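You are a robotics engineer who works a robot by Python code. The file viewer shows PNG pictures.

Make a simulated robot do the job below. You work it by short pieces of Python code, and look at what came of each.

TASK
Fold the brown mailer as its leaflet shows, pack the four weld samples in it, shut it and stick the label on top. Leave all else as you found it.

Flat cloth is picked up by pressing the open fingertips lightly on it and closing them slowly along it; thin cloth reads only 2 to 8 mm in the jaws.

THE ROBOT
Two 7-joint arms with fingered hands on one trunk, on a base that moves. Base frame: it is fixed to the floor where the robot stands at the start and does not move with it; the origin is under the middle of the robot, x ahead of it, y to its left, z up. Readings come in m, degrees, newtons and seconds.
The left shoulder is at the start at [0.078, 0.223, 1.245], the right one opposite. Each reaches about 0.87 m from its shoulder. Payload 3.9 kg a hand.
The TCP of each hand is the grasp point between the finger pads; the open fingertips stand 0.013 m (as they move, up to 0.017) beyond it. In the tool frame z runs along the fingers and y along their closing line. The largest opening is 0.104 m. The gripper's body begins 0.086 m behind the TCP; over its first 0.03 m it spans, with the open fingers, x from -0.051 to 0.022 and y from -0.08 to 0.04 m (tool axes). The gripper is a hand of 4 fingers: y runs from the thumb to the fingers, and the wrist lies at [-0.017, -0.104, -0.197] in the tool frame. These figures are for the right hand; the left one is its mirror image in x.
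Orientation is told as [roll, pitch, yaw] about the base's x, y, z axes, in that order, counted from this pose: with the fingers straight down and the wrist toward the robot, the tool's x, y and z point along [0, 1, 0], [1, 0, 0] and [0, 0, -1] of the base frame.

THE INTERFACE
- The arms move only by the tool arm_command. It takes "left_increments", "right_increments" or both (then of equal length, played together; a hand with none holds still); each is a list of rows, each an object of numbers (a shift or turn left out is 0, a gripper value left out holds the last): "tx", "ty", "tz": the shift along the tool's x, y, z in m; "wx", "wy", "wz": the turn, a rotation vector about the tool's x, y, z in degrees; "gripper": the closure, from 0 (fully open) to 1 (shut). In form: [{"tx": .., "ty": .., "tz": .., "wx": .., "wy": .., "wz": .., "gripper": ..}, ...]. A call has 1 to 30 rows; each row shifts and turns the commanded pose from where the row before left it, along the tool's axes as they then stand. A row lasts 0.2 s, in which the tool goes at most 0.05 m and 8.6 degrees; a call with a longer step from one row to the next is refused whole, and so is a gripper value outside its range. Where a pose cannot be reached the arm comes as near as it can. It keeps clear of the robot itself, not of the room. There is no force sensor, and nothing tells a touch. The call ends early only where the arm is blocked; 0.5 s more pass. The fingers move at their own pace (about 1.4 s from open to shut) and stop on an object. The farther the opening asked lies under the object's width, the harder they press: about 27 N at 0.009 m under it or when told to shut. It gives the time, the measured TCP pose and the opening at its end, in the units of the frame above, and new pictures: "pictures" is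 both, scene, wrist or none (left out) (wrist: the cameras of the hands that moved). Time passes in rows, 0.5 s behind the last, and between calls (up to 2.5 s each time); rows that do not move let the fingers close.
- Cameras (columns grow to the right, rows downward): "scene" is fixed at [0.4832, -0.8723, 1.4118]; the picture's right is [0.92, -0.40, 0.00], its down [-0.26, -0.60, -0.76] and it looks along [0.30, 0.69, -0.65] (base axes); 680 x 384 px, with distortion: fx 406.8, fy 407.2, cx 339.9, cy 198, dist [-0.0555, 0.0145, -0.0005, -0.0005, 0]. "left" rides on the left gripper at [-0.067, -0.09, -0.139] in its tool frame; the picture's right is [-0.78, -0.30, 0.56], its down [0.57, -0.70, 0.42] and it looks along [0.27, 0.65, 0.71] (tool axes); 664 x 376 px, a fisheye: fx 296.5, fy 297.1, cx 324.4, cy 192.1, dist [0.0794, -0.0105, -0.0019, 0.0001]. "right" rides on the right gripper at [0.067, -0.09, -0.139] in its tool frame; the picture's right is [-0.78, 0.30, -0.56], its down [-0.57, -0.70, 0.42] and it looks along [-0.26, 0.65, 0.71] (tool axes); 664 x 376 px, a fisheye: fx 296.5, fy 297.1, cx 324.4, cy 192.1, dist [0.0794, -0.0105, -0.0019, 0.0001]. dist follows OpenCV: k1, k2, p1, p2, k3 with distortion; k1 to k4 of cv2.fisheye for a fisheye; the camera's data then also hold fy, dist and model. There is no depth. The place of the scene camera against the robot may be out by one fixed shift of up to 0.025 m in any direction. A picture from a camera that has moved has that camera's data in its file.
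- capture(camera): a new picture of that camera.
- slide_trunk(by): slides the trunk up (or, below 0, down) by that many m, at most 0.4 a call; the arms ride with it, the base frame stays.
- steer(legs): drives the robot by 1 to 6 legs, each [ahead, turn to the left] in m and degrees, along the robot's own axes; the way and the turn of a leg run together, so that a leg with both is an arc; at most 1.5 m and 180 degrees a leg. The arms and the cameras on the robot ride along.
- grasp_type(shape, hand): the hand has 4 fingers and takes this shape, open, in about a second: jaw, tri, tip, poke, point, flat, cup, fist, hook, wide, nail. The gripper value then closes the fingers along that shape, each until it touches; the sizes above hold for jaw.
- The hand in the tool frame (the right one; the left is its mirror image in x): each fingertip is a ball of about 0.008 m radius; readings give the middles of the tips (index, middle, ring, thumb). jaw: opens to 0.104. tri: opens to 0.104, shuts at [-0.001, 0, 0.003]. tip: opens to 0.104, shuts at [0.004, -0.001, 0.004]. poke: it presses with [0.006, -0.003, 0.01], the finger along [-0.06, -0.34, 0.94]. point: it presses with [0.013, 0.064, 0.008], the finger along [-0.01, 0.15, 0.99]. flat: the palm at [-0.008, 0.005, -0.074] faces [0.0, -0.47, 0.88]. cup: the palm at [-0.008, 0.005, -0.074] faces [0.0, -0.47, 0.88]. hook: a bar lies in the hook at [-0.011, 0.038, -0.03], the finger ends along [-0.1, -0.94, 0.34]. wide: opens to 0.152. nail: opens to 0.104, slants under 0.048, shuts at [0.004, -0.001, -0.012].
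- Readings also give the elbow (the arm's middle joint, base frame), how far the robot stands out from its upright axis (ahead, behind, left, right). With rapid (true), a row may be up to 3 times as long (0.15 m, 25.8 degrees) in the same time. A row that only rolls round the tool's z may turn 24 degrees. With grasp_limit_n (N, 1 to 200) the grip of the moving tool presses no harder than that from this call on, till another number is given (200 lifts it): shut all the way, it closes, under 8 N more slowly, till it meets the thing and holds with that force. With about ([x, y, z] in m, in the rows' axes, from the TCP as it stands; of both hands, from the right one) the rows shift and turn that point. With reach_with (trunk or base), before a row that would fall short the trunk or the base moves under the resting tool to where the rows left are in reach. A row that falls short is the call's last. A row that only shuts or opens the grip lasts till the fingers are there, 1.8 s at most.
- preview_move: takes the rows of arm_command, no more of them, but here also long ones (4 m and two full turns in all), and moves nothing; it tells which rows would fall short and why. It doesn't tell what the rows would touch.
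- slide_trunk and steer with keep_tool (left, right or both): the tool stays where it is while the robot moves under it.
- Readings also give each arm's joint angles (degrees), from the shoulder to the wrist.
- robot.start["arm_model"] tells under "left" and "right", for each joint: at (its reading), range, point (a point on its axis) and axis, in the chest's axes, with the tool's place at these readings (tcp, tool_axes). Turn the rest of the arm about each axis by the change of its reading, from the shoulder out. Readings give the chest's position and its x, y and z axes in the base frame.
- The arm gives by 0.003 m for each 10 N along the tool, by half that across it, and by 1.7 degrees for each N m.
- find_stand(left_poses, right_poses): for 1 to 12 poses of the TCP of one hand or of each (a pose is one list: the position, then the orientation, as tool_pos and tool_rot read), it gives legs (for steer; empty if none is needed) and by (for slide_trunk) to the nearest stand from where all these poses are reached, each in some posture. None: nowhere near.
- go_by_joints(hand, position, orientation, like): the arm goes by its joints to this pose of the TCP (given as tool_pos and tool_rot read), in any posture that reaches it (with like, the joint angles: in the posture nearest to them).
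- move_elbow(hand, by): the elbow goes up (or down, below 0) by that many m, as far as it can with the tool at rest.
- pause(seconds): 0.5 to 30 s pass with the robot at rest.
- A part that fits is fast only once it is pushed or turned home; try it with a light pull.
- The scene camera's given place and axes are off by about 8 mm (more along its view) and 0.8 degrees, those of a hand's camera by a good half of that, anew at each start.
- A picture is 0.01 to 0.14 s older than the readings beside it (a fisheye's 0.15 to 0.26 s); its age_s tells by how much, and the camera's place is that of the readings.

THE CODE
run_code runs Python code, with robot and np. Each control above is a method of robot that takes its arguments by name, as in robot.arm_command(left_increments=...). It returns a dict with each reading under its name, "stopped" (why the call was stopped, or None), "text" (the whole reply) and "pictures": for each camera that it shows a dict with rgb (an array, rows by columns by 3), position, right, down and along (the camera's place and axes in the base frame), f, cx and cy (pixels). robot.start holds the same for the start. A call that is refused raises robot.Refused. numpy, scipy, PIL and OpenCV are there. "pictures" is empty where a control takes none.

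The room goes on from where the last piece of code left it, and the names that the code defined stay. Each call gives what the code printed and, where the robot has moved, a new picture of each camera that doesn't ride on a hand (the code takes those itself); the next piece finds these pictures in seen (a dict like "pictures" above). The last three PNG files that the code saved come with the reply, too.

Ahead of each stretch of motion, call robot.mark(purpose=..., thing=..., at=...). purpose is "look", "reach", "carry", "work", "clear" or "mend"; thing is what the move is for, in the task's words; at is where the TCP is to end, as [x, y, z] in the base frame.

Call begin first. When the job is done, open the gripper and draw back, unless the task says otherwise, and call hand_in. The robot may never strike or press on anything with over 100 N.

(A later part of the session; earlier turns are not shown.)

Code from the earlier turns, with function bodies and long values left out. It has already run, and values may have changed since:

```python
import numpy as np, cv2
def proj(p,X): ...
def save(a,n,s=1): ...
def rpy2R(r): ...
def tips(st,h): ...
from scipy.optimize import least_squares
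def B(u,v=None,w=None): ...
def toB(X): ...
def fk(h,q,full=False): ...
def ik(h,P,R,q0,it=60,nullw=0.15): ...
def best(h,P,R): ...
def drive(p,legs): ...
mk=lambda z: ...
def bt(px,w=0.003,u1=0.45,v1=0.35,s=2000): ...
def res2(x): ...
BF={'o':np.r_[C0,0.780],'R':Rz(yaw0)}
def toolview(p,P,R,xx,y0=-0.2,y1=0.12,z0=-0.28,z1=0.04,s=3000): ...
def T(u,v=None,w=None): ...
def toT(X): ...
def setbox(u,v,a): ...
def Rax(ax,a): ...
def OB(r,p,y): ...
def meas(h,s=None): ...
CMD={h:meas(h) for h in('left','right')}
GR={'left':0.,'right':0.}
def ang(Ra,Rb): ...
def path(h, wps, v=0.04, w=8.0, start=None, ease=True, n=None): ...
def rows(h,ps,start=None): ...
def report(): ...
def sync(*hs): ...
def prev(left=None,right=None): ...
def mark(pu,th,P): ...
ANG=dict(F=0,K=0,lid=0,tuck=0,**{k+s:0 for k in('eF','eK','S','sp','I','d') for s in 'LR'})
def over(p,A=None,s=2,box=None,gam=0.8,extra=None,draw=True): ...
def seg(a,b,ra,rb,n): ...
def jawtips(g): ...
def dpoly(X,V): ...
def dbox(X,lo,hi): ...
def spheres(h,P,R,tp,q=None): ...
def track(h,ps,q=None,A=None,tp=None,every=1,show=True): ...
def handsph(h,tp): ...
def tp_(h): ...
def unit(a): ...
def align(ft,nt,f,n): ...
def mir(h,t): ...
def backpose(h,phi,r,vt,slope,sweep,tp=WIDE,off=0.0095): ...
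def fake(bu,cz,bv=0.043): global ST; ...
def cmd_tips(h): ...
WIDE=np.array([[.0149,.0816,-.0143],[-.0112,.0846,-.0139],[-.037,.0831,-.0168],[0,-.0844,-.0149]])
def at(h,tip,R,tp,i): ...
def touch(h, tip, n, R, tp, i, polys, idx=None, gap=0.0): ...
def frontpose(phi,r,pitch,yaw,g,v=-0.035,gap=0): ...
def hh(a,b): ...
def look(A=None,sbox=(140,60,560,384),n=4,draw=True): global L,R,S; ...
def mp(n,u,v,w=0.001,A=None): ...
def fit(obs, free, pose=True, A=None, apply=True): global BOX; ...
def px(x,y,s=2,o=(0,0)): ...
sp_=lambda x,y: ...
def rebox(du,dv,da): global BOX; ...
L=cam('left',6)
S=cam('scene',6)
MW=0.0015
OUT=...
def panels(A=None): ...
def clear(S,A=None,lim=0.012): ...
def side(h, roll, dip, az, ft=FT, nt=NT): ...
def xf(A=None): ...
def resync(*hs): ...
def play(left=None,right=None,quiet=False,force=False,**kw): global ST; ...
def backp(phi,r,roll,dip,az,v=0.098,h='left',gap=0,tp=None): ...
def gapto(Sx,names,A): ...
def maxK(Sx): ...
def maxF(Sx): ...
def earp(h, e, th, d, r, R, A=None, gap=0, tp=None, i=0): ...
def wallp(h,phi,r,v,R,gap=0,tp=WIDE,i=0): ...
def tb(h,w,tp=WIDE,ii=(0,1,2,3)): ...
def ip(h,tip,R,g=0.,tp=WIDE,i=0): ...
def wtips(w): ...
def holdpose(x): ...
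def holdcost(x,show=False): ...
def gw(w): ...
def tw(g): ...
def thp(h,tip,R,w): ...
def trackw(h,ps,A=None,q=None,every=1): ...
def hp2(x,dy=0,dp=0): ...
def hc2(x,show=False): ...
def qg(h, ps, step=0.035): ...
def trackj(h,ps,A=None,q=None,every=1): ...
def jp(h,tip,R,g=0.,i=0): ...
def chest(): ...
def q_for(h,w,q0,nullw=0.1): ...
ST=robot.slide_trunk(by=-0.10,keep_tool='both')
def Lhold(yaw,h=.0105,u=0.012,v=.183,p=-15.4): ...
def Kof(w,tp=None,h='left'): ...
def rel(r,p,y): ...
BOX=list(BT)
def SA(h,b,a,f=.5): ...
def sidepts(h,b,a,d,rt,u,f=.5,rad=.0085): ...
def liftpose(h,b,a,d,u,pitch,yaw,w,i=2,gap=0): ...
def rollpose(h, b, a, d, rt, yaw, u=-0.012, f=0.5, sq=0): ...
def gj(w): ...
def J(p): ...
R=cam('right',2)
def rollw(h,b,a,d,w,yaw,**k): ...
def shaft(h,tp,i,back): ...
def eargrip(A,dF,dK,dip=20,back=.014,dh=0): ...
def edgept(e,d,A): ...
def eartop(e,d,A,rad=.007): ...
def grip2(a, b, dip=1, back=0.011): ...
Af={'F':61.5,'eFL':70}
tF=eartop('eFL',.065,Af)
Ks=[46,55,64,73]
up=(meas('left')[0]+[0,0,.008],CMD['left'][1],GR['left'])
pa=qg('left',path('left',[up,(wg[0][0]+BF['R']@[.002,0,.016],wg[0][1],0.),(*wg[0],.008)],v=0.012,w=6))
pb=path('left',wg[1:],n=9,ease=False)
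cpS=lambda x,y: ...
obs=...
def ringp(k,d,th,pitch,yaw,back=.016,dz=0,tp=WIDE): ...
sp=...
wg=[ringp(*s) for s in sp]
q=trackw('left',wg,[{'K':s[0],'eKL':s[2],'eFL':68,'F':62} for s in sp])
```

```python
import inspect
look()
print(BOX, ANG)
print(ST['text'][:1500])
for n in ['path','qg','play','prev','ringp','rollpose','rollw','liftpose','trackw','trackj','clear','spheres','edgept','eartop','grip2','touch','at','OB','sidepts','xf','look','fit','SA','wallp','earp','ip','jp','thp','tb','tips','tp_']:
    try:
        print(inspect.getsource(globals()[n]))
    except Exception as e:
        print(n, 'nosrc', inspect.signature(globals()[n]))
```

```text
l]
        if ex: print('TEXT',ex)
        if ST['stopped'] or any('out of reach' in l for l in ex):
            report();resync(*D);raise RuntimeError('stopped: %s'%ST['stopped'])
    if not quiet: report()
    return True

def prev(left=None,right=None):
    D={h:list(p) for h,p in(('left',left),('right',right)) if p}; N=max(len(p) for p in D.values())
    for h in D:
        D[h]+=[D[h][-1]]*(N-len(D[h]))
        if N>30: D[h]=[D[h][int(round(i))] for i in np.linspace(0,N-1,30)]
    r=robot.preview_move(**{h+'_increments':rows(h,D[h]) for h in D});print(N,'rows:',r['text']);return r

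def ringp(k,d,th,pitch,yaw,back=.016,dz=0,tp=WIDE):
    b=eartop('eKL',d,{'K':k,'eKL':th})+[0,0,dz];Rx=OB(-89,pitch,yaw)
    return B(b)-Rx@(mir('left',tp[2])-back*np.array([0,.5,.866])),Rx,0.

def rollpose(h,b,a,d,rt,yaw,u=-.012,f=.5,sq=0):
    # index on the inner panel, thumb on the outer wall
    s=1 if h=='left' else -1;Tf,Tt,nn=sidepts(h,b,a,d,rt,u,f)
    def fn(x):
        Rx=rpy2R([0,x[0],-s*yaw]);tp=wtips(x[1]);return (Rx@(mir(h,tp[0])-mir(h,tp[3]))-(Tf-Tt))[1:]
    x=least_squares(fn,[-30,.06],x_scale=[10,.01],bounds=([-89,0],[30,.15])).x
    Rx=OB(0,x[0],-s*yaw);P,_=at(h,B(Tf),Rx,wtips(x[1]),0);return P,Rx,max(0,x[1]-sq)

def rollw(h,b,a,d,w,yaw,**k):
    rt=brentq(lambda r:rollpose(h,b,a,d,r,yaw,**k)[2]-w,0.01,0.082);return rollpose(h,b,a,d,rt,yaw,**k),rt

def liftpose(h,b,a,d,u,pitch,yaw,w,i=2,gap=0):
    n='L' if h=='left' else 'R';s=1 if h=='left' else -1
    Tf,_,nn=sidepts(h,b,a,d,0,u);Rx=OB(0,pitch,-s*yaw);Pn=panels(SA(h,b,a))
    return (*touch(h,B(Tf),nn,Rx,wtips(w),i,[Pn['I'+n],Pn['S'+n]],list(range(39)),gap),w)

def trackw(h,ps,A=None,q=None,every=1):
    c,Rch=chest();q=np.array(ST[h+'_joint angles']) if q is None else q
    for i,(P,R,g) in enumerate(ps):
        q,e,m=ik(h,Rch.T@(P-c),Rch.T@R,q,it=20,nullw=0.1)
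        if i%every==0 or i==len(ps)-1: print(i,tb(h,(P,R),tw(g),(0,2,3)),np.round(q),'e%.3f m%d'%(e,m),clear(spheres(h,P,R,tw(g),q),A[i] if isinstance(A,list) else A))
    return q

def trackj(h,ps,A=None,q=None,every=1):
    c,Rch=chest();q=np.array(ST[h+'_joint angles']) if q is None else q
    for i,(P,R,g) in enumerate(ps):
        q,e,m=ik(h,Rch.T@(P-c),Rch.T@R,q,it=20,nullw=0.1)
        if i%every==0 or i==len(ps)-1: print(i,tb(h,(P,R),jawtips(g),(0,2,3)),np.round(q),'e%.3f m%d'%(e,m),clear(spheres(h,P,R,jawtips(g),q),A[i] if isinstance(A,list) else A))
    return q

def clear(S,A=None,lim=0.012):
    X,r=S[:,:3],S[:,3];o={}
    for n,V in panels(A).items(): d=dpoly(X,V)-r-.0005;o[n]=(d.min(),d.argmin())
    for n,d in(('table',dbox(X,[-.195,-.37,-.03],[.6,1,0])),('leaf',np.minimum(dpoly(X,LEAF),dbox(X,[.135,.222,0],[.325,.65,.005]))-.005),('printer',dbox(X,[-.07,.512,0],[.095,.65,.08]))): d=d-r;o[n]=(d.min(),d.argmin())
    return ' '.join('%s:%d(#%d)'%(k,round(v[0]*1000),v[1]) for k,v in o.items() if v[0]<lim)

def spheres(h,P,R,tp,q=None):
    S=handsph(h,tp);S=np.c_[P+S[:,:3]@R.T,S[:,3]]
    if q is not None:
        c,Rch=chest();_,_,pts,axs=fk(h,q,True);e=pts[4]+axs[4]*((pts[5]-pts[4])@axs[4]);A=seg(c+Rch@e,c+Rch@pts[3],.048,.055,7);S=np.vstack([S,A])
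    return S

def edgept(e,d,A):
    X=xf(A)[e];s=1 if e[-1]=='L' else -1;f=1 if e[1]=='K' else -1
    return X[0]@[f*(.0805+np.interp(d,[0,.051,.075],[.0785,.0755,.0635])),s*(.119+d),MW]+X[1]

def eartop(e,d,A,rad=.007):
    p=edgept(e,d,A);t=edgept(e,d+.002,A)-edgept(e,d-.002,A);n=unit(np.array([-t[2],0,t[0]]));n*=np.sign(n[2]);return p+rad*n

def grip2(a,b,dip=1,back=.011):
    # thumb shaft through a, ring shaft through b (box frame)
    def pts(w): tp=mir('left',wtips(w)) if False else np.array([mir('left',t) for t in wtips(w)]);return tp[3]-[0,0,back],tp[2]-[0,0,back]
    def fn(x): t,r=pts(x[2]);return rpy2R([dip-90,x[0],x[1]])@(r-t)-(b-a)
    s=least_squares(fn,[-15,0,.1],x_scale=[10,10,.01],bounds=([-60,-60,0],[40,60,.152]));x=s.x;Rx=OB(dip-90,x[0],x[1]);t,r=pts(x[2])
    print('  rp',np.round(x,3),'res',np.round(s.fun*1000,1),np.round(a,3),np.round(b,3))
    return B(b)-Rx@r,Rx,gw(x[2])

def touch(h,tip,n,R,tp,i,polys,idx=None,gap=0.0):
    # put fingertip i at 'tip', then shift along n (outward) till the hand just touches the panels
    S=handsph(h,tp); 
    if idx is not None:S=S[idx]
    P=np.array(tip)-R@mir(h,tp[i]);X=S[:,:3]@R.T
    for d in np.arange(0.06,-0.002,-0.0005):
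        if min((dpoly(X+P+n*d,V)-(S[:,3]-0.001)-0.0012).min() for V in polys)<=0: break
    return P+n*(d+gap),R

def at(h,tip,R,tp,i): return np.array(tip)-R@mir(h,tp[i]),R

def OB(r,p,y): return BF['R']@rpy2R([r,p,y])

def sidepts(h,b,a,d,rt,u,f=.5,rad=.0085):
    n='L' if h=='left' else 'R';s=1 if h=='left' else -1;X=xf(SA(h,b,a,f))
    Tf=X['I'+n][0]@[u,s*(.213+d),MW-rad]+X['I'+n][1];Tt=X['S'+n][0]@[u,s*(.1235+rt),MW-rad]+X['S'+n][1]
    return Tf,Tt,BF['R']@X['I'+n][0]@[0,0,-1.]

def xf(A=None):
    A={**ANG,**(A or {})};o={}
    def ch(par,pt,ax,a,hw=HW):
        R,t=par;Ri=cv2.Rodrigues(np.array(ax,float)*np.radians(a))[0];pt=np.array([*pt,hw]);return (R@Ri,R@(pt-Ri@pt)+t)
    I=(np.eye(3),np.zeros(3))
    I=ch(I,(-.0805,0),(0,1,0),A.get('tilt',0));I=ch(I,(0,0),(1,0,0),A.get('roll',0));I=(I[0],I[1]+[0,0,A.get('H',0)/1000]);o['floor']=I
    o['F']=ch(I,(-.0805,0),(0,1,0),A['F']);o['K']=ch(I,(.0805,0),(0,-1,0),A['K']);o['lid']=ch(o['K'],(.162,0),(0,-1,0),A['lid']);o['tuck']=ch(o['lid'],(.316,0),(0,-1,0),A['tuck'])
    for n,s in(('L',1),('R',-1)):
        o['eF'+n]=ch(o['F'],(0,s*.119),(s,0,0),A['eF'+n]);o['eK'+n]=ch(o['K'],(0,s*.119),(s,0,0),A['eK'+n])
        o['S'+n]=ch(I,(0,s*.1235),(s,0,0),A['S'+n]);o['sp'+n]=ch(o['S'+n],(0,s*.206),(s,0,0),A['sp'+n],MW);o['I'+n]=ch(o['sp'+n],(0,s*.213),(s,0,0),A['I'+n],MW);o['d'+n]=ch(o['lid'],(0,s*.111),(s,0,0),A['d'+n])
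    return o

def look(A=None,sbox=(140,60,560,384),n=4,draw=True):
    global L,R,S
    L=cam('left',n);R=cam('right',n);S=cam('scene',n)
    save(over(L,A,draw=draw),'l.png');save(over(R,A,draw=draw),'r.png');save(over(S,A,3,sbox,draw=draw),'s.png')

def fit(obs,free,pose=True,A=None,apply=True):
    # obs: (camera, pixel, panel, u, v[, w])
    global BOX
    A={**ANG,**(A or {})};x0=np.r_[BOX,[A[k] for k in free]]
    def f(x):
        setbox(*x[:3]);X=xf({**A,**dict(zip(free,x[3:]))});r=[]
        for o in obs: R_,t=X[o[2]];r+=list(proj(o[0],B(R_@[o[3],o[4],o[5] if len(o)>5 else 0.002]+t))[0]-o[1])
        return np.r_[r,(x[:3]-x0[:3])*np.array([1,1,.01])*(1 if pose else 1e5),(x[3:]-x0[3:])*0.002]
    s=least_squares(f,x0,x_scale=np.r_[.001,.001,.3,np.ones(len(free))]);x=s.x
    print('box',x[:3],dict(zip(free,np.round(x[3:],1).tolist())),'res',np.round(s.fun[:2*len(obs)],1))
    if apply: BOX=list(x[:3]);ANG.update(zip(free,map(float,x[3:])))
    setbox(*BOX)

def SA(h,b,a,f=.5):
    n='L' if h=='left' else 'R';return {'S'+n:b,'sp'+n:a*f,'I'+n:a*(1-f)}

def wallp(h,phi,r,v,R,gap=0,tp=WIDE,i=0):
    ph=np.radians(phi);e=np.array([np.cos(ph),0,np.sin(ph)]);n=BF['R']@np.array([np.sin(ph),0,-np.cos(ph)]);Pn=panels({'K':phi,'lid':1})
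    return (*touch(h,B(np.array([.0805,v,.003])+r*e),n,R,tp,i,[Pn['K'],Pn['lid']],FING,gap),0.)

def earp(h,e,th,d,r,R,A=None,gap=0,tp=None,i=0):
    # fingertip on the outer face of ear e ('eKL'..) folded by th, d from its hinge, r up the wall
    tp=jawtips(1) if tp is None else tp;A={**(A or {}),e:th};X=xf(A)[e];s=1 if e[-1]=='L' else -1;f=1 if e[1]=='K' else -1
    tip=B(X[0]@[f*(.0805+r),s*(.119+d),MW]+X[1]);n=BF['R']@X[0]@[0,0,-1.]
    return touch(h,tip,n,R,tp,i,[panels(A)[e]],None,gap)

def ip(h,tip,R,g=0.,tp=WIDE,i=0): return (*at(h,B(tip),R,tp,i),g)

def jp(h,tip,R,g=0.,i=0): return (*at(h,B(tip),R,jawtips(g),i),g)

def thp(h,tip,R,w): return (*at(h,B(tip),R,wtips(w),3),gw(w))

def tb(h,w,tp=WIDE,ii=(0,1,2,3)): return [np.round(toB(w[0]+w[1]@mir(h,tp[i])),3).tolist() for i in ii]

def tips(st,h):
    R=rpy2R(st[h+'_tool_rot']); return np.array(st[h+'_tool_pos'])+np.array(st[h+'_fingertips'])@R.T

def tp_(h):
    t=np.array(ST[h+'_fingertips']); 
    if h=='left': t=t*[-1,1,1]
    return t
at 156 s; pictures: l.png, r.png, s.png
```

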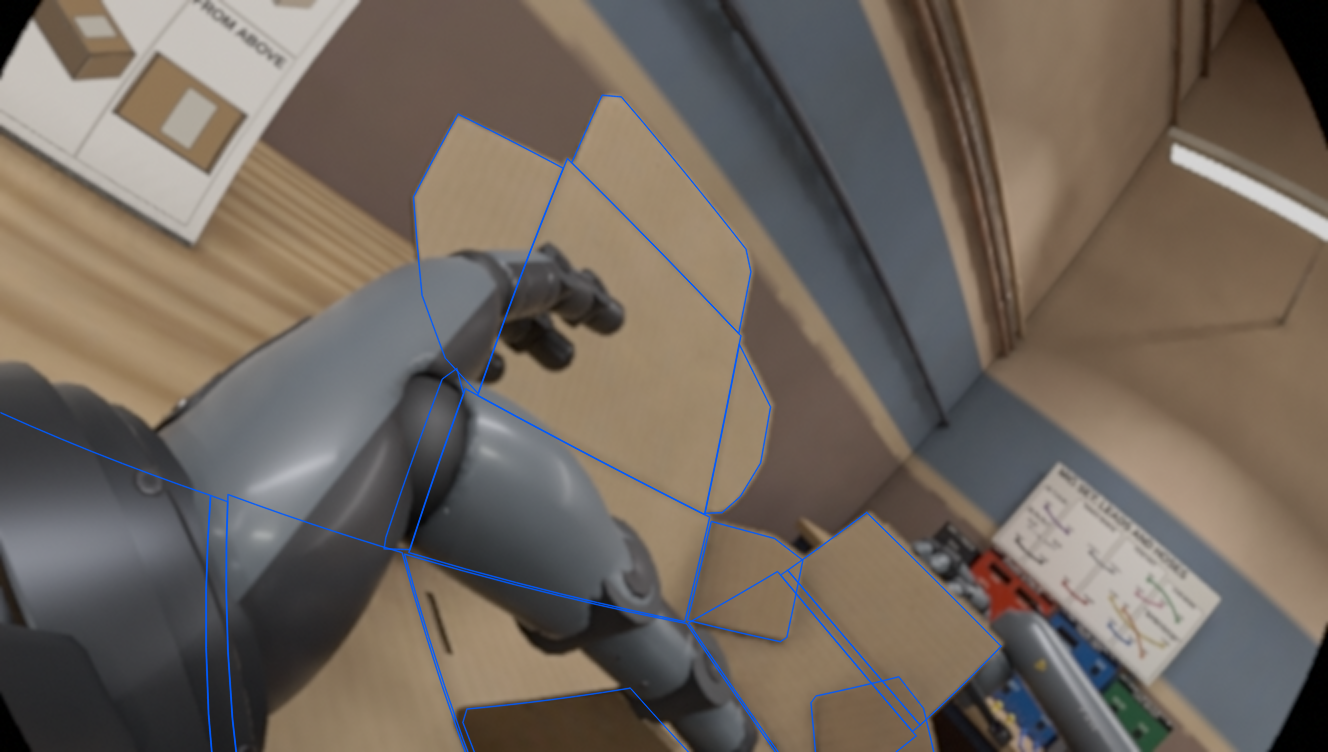

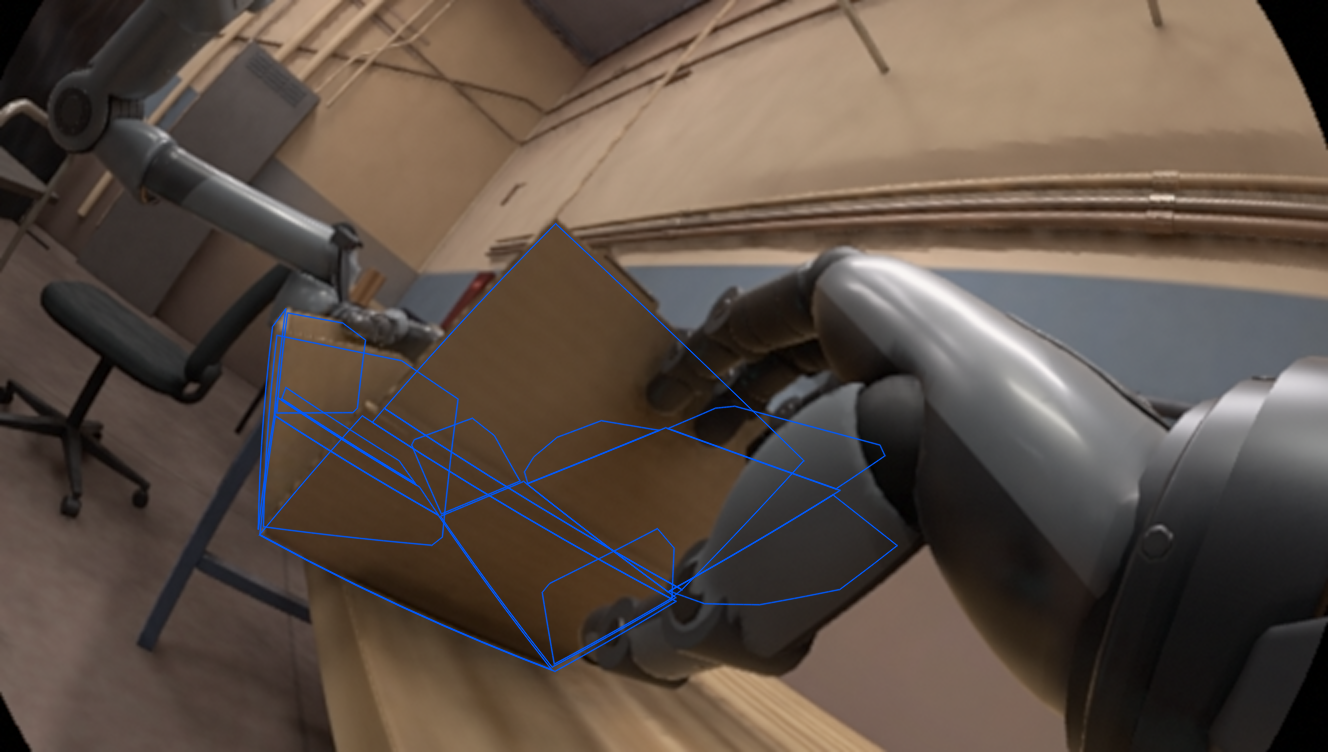

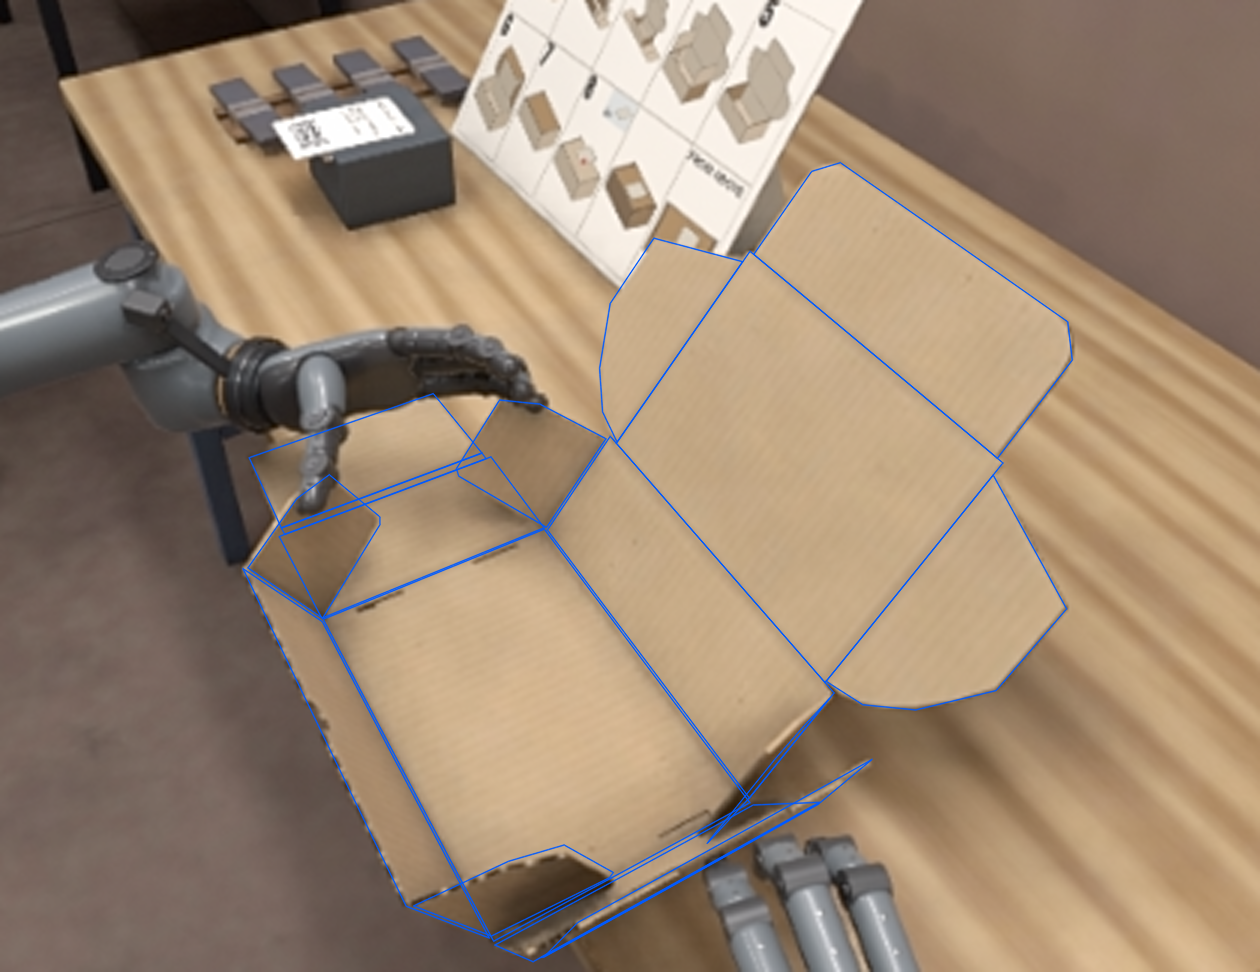

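```python
print({k:np.round(v,4).tolist() for k,v in OUT.items() if k in('dL','IL','IR','SL','eKL','tuck','lid','K','F')})
def hover(p,h,s,box,tp=None,pose=None):
    P,Rm=pose or meas(h)[:2];tp=tp_(h) if tp is None else tp
    Sx=spheres(h,P,Rm,tp)[:47];im=np.ascontiguousarray(over(p,None,s,box,draw=False));
    for x in Sx:
        a=proj(p,x[:3])[0];d=np.linalg.norm(x[:3]-p['position']);b=proj(p,x[:3]+np.array(p['right'])*x[3])[0]
        cv2.circle(im,tuple(int(t) for t in (a+.5-np.array(box[:2]))*s),int(np.linalg.norm(a-b)*s),(255,0,0),1)
    return im
try:
    save(hover(S,'left',8,(200,150,340,250)),'a.png');save(hover(R,'right',3,(250,100,560,376)),'b.png');save(hover(L,'left',3,(120,100,420,376)),'c.png')
except Exception as e:
    import traceback;traceback.print_exc()
```

```text
{'F': [[-0.0805, -0.12], [-0.0805, 0.12], [-0.162, 0.12], [-0.162, -0.12]], 'K': [[0.0805, -0.12], [0.0805, 0.12], [0.162, 0.12], [0.162, -0.12]], 'lid': [[0.162, -0.112], [0.162, 0.112], [0.316, 0.112], [0.316, -0.112]], 'tuck': [[0.316, -0.108], [0.316, 0.108], [0.378, 0.107], [0.392, 0.092], [0.392, -0.092], [0.378, -0.107]], 'eKL': [[0.082, 0.12], [0.082, 0.19], [0.086, 0.194], [0.144, 0.194], [0.156, 0.17], [0.159, 0.12]], 'SL': [[-0.081, 0.1235], [0.081, 0.1235], [0.081, 0.206], [-0.081, 0.206]], 'IL': [[-0.077, 0.213], [0.077, 0.213], [0.074, 0.293], [-0.074, 0.293]], 'dL': [[0.163, 0.112], [0.17, 0.137], [0.19, 0.161], [0.228, 0.186], [0.282, 0.186], [0.308, 0.112]], 'IR': [[-0.077, -0.213], [0.077, -0.213], [0.074, -0.293], [-0.074, -0.293]]}
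at 156 s; pictures: a.png, b.png, c.png
```

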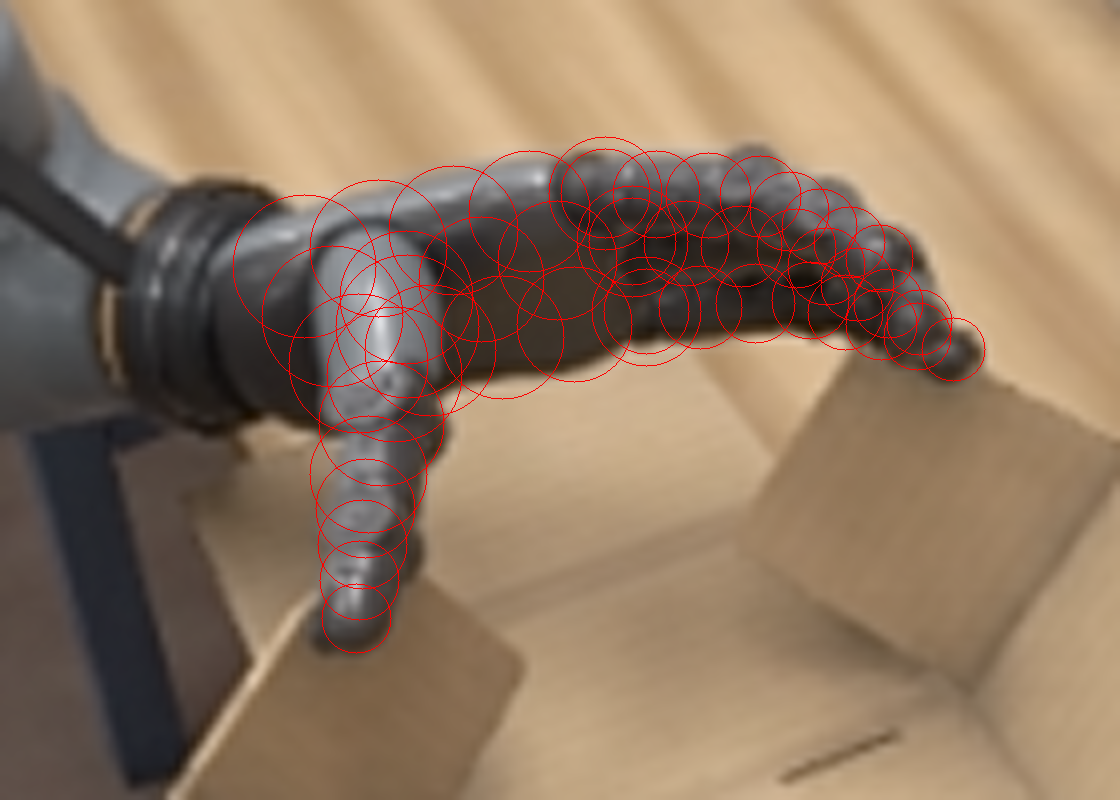

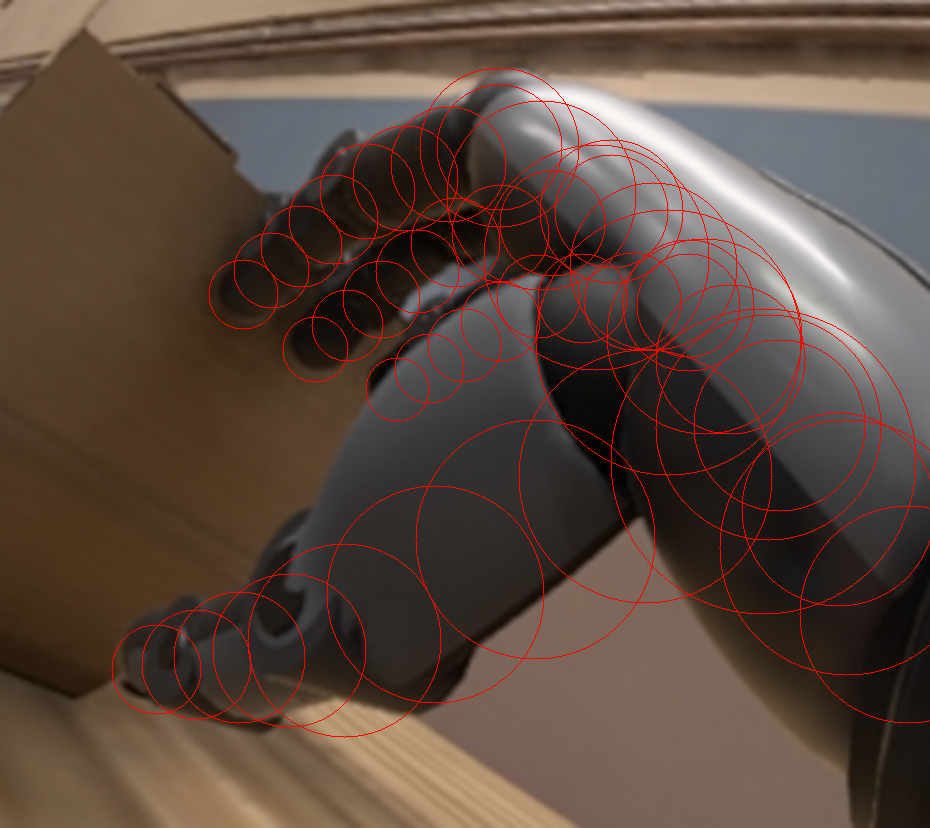

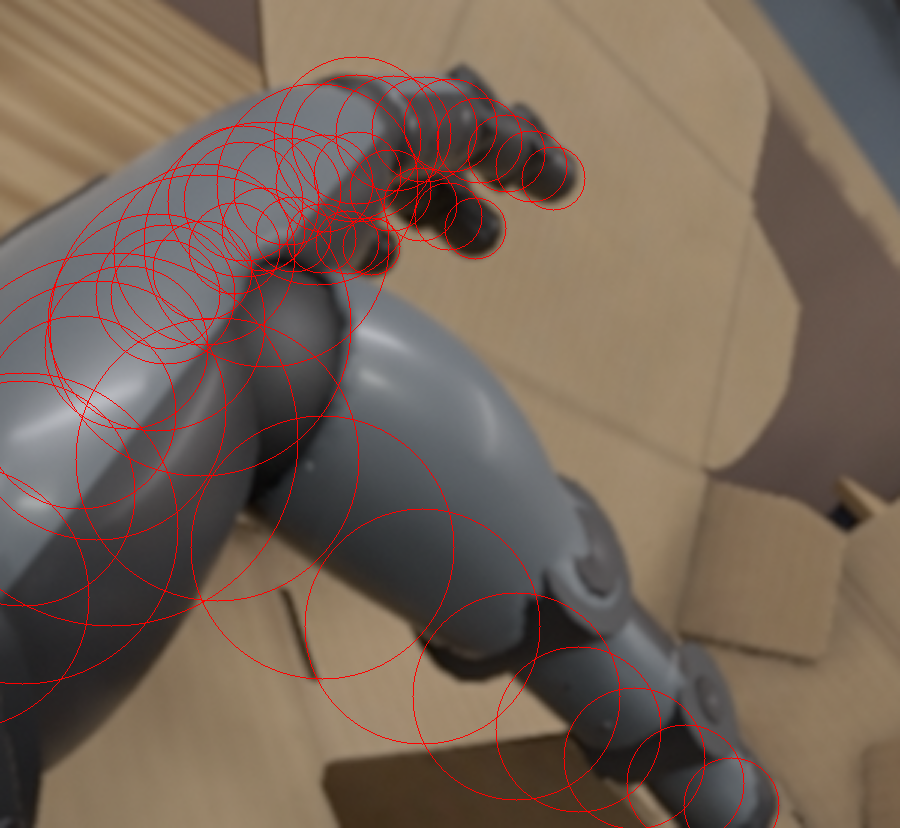

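```python
def edge_at(e,du,A):
    # point of the ear's top edge lying du from its wall (measured normal to the wall)
    th=A.get(e,ANG[e]);return edgept(e,du/np.sin(np.radians(th)),A)
def holdp(K,du,thK,tilt,yaw,w,F=89,thF=72,tgap=0,dz=0,pitch=None,backr=.02):
    tp=wtips(w);A={'K':K,'eKL':thK,'F':F,'eFL':thF}
    rp=mir('left',tp[2]+np.array([0,.1*backr,-backr]));d=du/np.sin(np.radians(thK))
    c=eartop('eKL',d,A,.0075)+[0,0,dz]
    t0=mir('left',tp[3]);t1=mir('left',tp[3]+np.array([.004,.012,-.048]))
    def pose(p): Rb=rpy2R([-90-tilt,p,yaw]);return c-Rb@rp,Rb
    def gap(p):
        P,Rb=pose(p);E=np.array([edgept('eFL',x,A) for x in np.linspace(0,.075,76)]);s=np.linspace(0,1,49)
        X=P+(t0+(t1-t0)*s[:,None])@Rb.T;D=np.linalg.norm(X[:,None]-E[None],axis=2)*np.sign(X[:,None,2]-E[None,:,2]+.004)
        Da=np.abs(D);i,j=np.unravel_index((Da-(.007+.004*s[:,None])).argmin(),D.shape);return D[i,j]-(.007+.004*s[i]),i,j
    if pitch is None:
        pitch=next(p for p in np.arange(0,-40,-.1) if gap(p)[0]<=tgap)
    P,Rb=pose(pitch);g_=gap(pitch);print('   K',K,'pitch %.1f thumb gap %.4f at %d mm from tip, d=%d'%(pitch,*g_),'ring c',np.round(c,3))
    return B(P),BF['R']@Rb,gw(w)
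w=.082
sp=[(53,.034,55,8,12,.012,-20),(53,.034,55,8,12,0,-20),(62,.034,58,8,11,0,-19),(71,.033,61,8,9,0,-17),(79,.033,64,8,8,0,-16),(86.5,.032,67,8,6,0,-15)]
W=[holdp(K,du,th,ti,y,w,dz=dz,pitch=p) for K,du,th,ti,y,dz,p in sp]+[holdp(86.5,.032,67,8,6,w)]
AA=[{'K':s[0],'eKL':s[2],'F':f} for s,f in zip(sp,(62,70,75,80,85,89))];AA+=[AA[-1]]
q=trackw('left',W,AA)
```

```text
K 53 pitch -20.0 thumb gap 0.0285 at 37 mm from tip, d=73 ring c [0.104 0.144 0.102]
   K 53 pitch -20.0 thumb gap 0.0180 at 38 mm from tip, d=75 ring c [0.104 0.144 0.09 ]
   K 62 pitch -19.0 thumb gap 0.0156 at 35 mm from tip, d=65 ring c [0.09  0.142 0.093]
   K 71 pitch -17.0 thumb gap 0.0130 at 30 mm from tip, d=52 ring c [0.077 0.139 0.093]
   K 79 pitch -16.0 thumb gap 0.0106 at 31 mm from tip, d=49 ring c [0.064 0.136 0.092]
   K 86.5 pitch -15.0 thumb gap 0.0094 at 26 mm from tip, d=37 ring c [0.054 0.134 0.089]
   K 86.5 pitch -20.4 thumb gap -0.0000 at 25 mm from tip, d=37 ring c [0.054 0.134 0.089]
0 [[0.09, 0.123, 0.146], [0.105, 0.124, 0.104], [0.003, 0.106, 0.102]] [-14.   9.  -3. 113. 116. -43. -19.] e0.000 m31 eKL:6(#30) IL:-8(#49) table:-3(#49)
1 [[0.09, 0.123, 0.134], [0.105, 0.124, 0.092], [0.003, 0.106, 0.09]] [-14.   6.  -2. 111. 115. -45. -21.] e0.000 m29 eKL:-3(#31) IL:-20(#49) table:-14(#49)
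2 [[0.076, 0.121, 0.137], [0.091, 0.122, 0.095], [-0.012, 0.105, 0.095]] [-17.   6.  -3. 114. 114. -46. -18.] e0.000 m29 eFL:7(#42) eKL:-3(#31) IL:-13(#49) table:-3(#49)
3 [[0.064, 0.119, 0.138], [0.077, 0.119, 0.095], [-0.026, 0.106, 0.099]] [-19.   8.  -3. 116. 113. -46. -14.] e0.000 m27 eFL:-1(#42) eKL:-3(#31) IL:-5(#49) table:8(#49)
4 [[0.052, 0.117, 0.137], [0.064, 0.116, 0.094], [-0.039, 0.105, 0.099]] [-21.   8.  -4. 118. 112. -47. -13.] e0.000 m26 eFL:-3(#42) eKL:-3(#31) IL:2(#49)
5 [[0.041, 0.115, 0.134], [0.053, 0.114, 0.091], [-0.05, 0.106, 0.098]] [-22.   9.  -4. 119. 112. -48. -12.] e0.000 m25 eFL:0(#43) eKL:-3(#31) IL:6(#49)
6 [[0.037, 0.115, 0.133], [0.053, 0.114, 0.091], [-0.051, 0.106, 0.088]] [-21.   6.  -2. 115. 115. -53. -19.] e0.000 m28 eFL:-9(#43) eKL:-3(#31) IL:-7(#49) table:7(#48)
at 156 s; pictures: none, as the robot has not moved
```

```python
sp=[(53,.034,55,0,25,.012,-19),(53,.034,55,0,25,0,-19),(62,.034,58,2,22,0,-18),(71,.033,61,4,19,0,-16),(79,.033,64,6,16,0,-15),(86.5,.032,67,7,13,0,-15)]
W=[holdp(K,du,th,ti,y,w,dz=dz,pitch=p) for K,du,th,ti,y,dz,p in sp]+[holdp(86.5,.032,67,7,13,w)]
AA=[{'K':s[0],'eKL':s[2],'F':f} for s,f in zip(sp,(62,70,75,80,85,89))];AA+=[AA[-1]]
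q=trackw('left',W,AA)
for (P,Rx,g),A in zip(W,AA):
    Rb=BF['R'].T@Rx;s=Rb@unit(np.array([0,-.1,1]));k=np.radians(A['K']);print(round(np.degrees(np.arcsin(s@[np.cos(k),0,np.sin(k)])),1),round(np.degrees(np.arcsin((Rb@unit(np.array([0.,-.25,1])))[2])),1))
def frontp(F,r,v,Rx,g,gap=0):
    ph=np.radians(F);e=np.array([-np.cos(ph),0,np.sin(ph)]);n=BF['R']@np.array([-np.sin(ph),0,-np.cos(ph)]);Pn=panels({'F':F})
    return (*touch('right',B(np.array([-.0805,v,.003])+r*e),n,Rx,jawtips(g),2,[Pn['F']],None,gap),g)
g=GR['right']
WR=[jp('right',(-.10,-.235,.11),OB(0,-60,68),g),jp('right',(-.19,-.14,.09),OB(0,-60,60),g),jp('right',(-.18,.04,.07),OB(0,-60,50),g),frontp(62,.06,.095,OB(0,-60,45),g,.002)]
pr=path('right',WR,v=.04);trackj('right',pr)
trackj('right',[frontp(f,.06,.095,OB(0,-60,45),g) for f in(70,80,89)],[{'F':f} for f in(70,80,89)]);
```

```text
K 53 pitch -19.0 thumb gap 0.0357 at 48 mm from tip, d=68 ring c [0.104 0.144 0.102]
   K 53 pitch -19.0 thumb gap 0.0263 at 48 mm from tip, d=72 ring c [0.104 0.144 0.09 ]
   K 62 pitch -18.0 thumb gap 0.0202 at 48 mm from tip, d=61 ring c [0.09  0.142 0.093]
   K 71 pitch -16.0 thumb gap 0.0155 at 48 mm from tip, d=51 ring c [0.077 0.139 0.093]
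   K 79 pitch -15.0 thumb gap 0.0122 at 45 mm from tip, d=49 ring c [0.064 0.136 0.092]
   K 86.5 pitch -15.0 thumb gap 0.0089 at 39 mm from tip, d=39 ring c [0.054 0.134 0.089]
   K 86.5 pitch -20.3 thumb gap -0.0001 at 38 mm from tip, d=38 ring c [0.054 0.134 0.089]
0 [[0.099, 0.115, 0.144], [0.111, 0.125, 0.101], [0.017, 0.08, 0.101]] [-19.  13. -16. 124.  98. -14. -12.] e0.000 m20 eKL:6(#30)
1 [[0.099, 0.115, 0.132], [0.111, 0.125, 0.089], [0.017, 0.08, 0.089]] [-20.  10. -14. 121. 101. -18. -18.] e0.000 m22 eKL:-3(#31)
2 [[0.084, 0.115, 0.136], [0.096, 0.122, 0.093], [-0.001, 0.083, 0.095]] [-22.  10. -12. 122. 105. -23. -18.] e0.000 m21 eFL:7(#40) eKL:-3(#31)
3 [[0.07, 0.114, 0.137], [0.081, 0.119, 0.094], [-0.017, 0.086, 0.099]] [-23.  11. -11. 123. 107. -27. -16.] e0.000 m20 eFL:1(#41) eKL:-3(#31)
4 [[0.056, 0.114, 0.137], [0.067, 0.117, 0.093], [-0.033, 0.09, 0.1]] [-24.  10.  -9. 123. 110. -33. -15.] e0.000 m21 eFL:-2(#41) eKL:-3(#31)
5 [[0.044, 0.113, 0.134], [0.056, 0.114, 0.091], [-0.046, 0.093, 0.098]] [-25.   9.  -8. 122. 112. -38. -16.] e0.000 m22 eFL:-4(#42) eKL:-3(#31)
6 [[0.04, 0.112, 0.133], [0.056, 0.114, 0.09], [-0.046, 0.093, 0.088]] [-24.   6.  -5. 119. 115. -44. -24.] e0.000 m25 eFL:-13(#42) eKL:-3(#31) IL:5(#48)
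10.1 -4.5
10.1 -4.5
7.5 -2.4
6.1 -0.1
5.9 2.0
5.6 2.9
4.9 1.5
0 [[-0.028, -0.216, 0.13], [0.012, -0.233, 0.132], [-0.032, -0.262, 0.058]] [-13.  32.  25. 100. 132. -89. -80.] e0.000 m25 
1 [[-0.065, -0.231, 0.119], [-0.025, -0.249, 0.121], [-0.071, -0.276, 0.047]] [-19.  28.  30. 103. 132. -92. -80.] e0.000 m22 
2 [[-0.098, -0.235, 0.11], [-0.059, -0.254, 0.112], [-0.105, -0.28, 0.039]] [-24.  25.  33. 107. 132. -94. -82.] e0.000 m20 
3 [[-0.131, -0.224, 0.104], [-0.093, -0.245, 0.106], [-0.14, -0.269, 0.032]] [-31.  20.  35. 112. 131. -95. -83.] e0.000 m20 
4 [[-0.165, -0.194, 0.098], [-0.127, -0.216, 0.1], [-0.175, -0.238, 0.026]] [-39.  14.  33. 120. 130. -93. -86.] e0.000 m21 
5 [[-0.187, -0.157, 0.092], [-0.15, -0.181, 0.094], [-0.199, -0.2, 0.02]] [-46.   8.  29. 126. 127. -91. -90.] e0.000 m17 
6 [[-0.19, -0.122, 0.088], [-0.154, -0.147, 0.09], [-0.204, -0.165, 0.016]] [-51.   5.  24. 130. 124. -87. -93.] e0.000 m13 
7 [[-0.189, -0.084, 0.083], [-0.155, -0.111, 0.085], [-0.205, -0.126, 0.012]] [-55.   3.  16. 134. 120. -81. -97.] e0.000 m9 
8 [[-0.187, -0.043, 0.08], [-0.154, -0.071, 0.082], [-0.204, -0.085, 0.008]] [ -60.    4.    7.  137.  116.  -74. -101.] e0.000 m6 
9 [[-0.184, -0.002, 0.076], [-0.152, -0.031, 0.078], [-0.203, -0.043, 0.004]] [ -62.    7.   -2.  138.  114.  -65. -107.] e0.000 m3 
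10 [[-0.18, 0.038, 0.07], [-0.149, 0.007, 0.072], [-0.201, -0.003, -0.002]] [ -62.   11.  -12.  138.  113.  -54. -112.] e0.000 m3 
11 [[-0.172, 0.074, 0.063], [-0.141, 0.043, 0.065], [-0.193, 0.035, -0.009]] [ -59.   14.  -20.  136.  113.  -45. -118.] e0.000 m6 
12 [[-0.156, 0.111, 0.054], [-0.127, 0.078, 0.056], [-0.179, 0.072, -0.018]] [ -54.   13.  -27.  132.  113.  -37. -122.] e0.000 m11 F:6(#33)
13 [[-0.147, 0.128, 0.049], [-0.119, 0.095, 0.051], [-0.171, 0.09, -0.023]] [ -51.   13.  -30.  130.  114.  -33. -124.] e0.000 m14 F:1(#33)
0 [[-0.138, 0.128, 0.054], [-0.11, 0.095, 0.056], [-0.162, 0.09, -0.018]] [ -52.    9.  -29.  131.  107.  -35. -119.] e0.000 m13 F:-1(#33)
1 [[-0.129, 0.128, 0.058], [-0.1, 0.095, 0.06], [-0.153, 0.09, -0.013]] [ -49.   13.  -30.  131.  109.  -30. -118.] e0.000 m12 F:-1(#33)
2 [[-0.119, 0.128, 0.061], [-0.091, 0.095, 0.063], [-0.143, 0.09, -0.011]] [ -46.   14.  -31.  131.  109.  -28. -117.] e0.000 m12 F:-1(#33)
at 156 s; pictures: none, as the robot has not moved
```

```python
g=GR['right'];RF=OB(0,-62,62)
WR=[jp('right',(-.10,-.228,.11),OB(0,-60,70),g),jp('right',(-.175,-.14,.09),OB(0,-61,68),g),jp('right',(-.18,.02,.07),OB(0,-62,64),g),frontp(62,.058,.095,RF,g,.003)]
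pr=path('right',WR,v=.04);trackj('right',pr,every=2)
P0,R0_=CMD['left']
hov=holdp(53,.034,55,0,22,w,dz=.012,pitch=-19,backr=.018)
WL=[(P0+[0,0,.016],R0_,.11,.008),(hov[0]+[0,0,.008],hov[1],hov[2]),hov]
pl=path('left',WL,v=.012,w=4,n=len(pr));pl=[(a,b,.11 if i<4 else hov[2]) for i,(a,b,c) in enumerate(pl)]
trackw('left',pl,every=2);prev(pl,pr);
```

```text
0 [[-0.028, -0.214, 0.13], [0.012, -0.231, 0.132], [-0.032, -0.259, 0.058]] [-13.  32.  25. 100. 132. -89. -80.] e0.000 m25 
2 [[-0.096, -0.228, 0.111], [-0.056, -0.246, 0.113], [-0.101, -0.273, 0.039]] [-23.  26.  32. 106. 132. -95. -82.] e0.000 m20 
4 [[-0.155, -0.188, 0.098], [-0.115, -0.207, 0.1], [-0.161, -0.233, 0.025]] [-35.  18.  31. 116. 131. -95. -86.] e0.000 m20 
6 [[-0.176, -0.118, 0.087], [-0.137, -0.138, 0.089], [-0.183, -0.161, 0.014]] [-43.  12.  22. 125. 125. -89. -90.] e0.000 m18 
8 [[-0.178, -0.044, 0.078], [-0.14, -0.065, 0.08], [-0.186, -0.086, 0.005]] [-49.  10.   9. 131. 118. -79. -96.] e0.000 m12 
10 [[-0.18, 0.031, 0.068], [-0.142, 0.008, 0.07], [-0.189, -0.011, -0.005]] [ -51.   12.   -6.  133.  112.  -67. -102.] e0.000 m11 
12 [[-0.163, 0.101, 0.051], [-0.126, 0.078, 0.053], [-0.173, 0.06, -0.022]] [ -45.   14.  -20.  129.  108.  -53. -107.] e0.000 m15 F:5(#31)
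13 [[-0.156, 0.119, 0.046], [-0.12, 0.095, 0.048], [-0.167, 0.077, -0.027]] [ -42.   14.  -23.  127.  108.  -49. -108.] e0.000 m16 F:2(#30)
   K 53 pitch -19.0 thumb gap 0.0335 at 48 mm from tip, d=69 ring c [0.104 0.144 0.102]
0 [[0.068, 0.134, 0.146], [0.081, 0.138, 0.097], [-0.074, 0.135, 0.096]] [-19.  22.  -5. 122. 111. -43.  -5.] e0.000 m21 eFL:-4(#45) eKL:-2(#30)
2 [[0.068, 0.134, 0.157], [0.081, 0.138, 0.109], [-0.074, 0.135, 0.107]] [-19.  20.  -4. 124. 107. -45.  -1.] e0.000 m19 eFL:7(#45) eKL:9(#30)
4 [[0.048, 0.125, 0.15], [0.059, 0.131, 0.106], [-0.044, 0.123, 0.114]] [-21.  17.  -4. 126. 103. -43.  -1.] e0.000 m18 
6 [[0.062, 0.123, 0.151], [0.073, 0.129, 0.107], [-0.029, 0.112, 0.113]] [-21.  15.  -6. 126. 100. -38.  -2.] e0.000 m18 eKL:10(#29)
8 [[0.08, 0.119, 0.151], [0.092, 0.126, 0.108], [-0.009, 0.101, 0.112]] [-20.  13.  -9. 125.  96. -31.  -3.] e0.000 m19 eKL:11(#28)
10 [[0.094, 0.117, 0.152], [0.106, 0.125, 0.109], [0.008, 0.091, 0.111]] [-19.  12. -12. 124.  94. -24.  -5.] e0.000 m19 
12 [[0.097, 0.118, 0.149], [0.109, 0.127, 0.106], [0.013, 0.086, 0.106]] [-19.  12. -13. 124.  96. -20.  -9.] e0.000 m20 eKL:10(#28)
13 [[0.097, 0.118, 0.144], [0.109, 0.127, 0.101], [0.013, 0.086, 0.102]] [-19.  12. -13. 123.  98. -20. -11.] e0.000 m20 eKL:6(#30)
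14 rows: every row is in reach
left fingertips at the last pose, as now bent (base frame): [[0.716, -0.311, 0.935], [0.726, -0.306, 0.912], [0.735, -0.289, 0.89], [0.604, -0.377, 0.875]]
right fingertips at the last pose, as now bent (base frame): [[0.451, -0.361, 0.826], [0.471, -0.369, 0.826], [0.491, -0.38, 0.828], [0.447, -0.403, 0.752]]
at 156 s; pictures: scene
```

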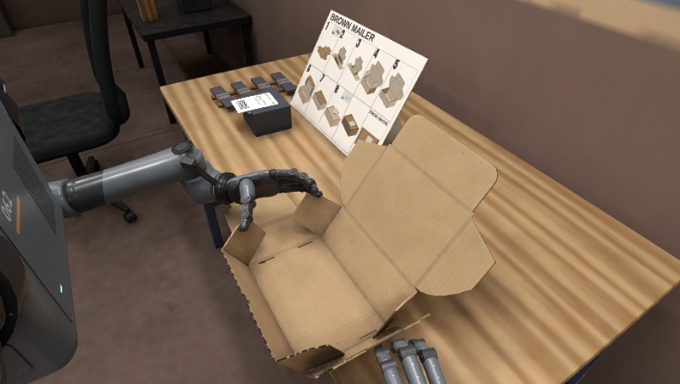

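```python
gs=np.interp(np.arange(len(pl)),[0,3,10,99],[.11,.11,hov[2],hov[2]]);pl=[(a,b,float(x)) for (a,b,c),x in zip(pl,gs)]
mark('reach','brown mailer: front and back walls',pr[-1][0])
play(pl,pr,grasp_limit_n=30);look()
```

```text
left B [0.0566 0.1047 0.1191] err mm [ 0.8 -0.5  1.6] deg 0.2 w 0.0834 q [-18.6, 14.6, -14.2, 123.1, 100.5, -17.8, -12.1]
right B [-0.1607  0.0946  0.0122] err mm [-2.4  1.4  1.4] deg 0.3 w 0.067 q [-42.8, 14.0, -23.0, 127.0, 107.5, -49.4, -107.6]
at 160 s; pictures: scene, l.png, r.png, s.png
```

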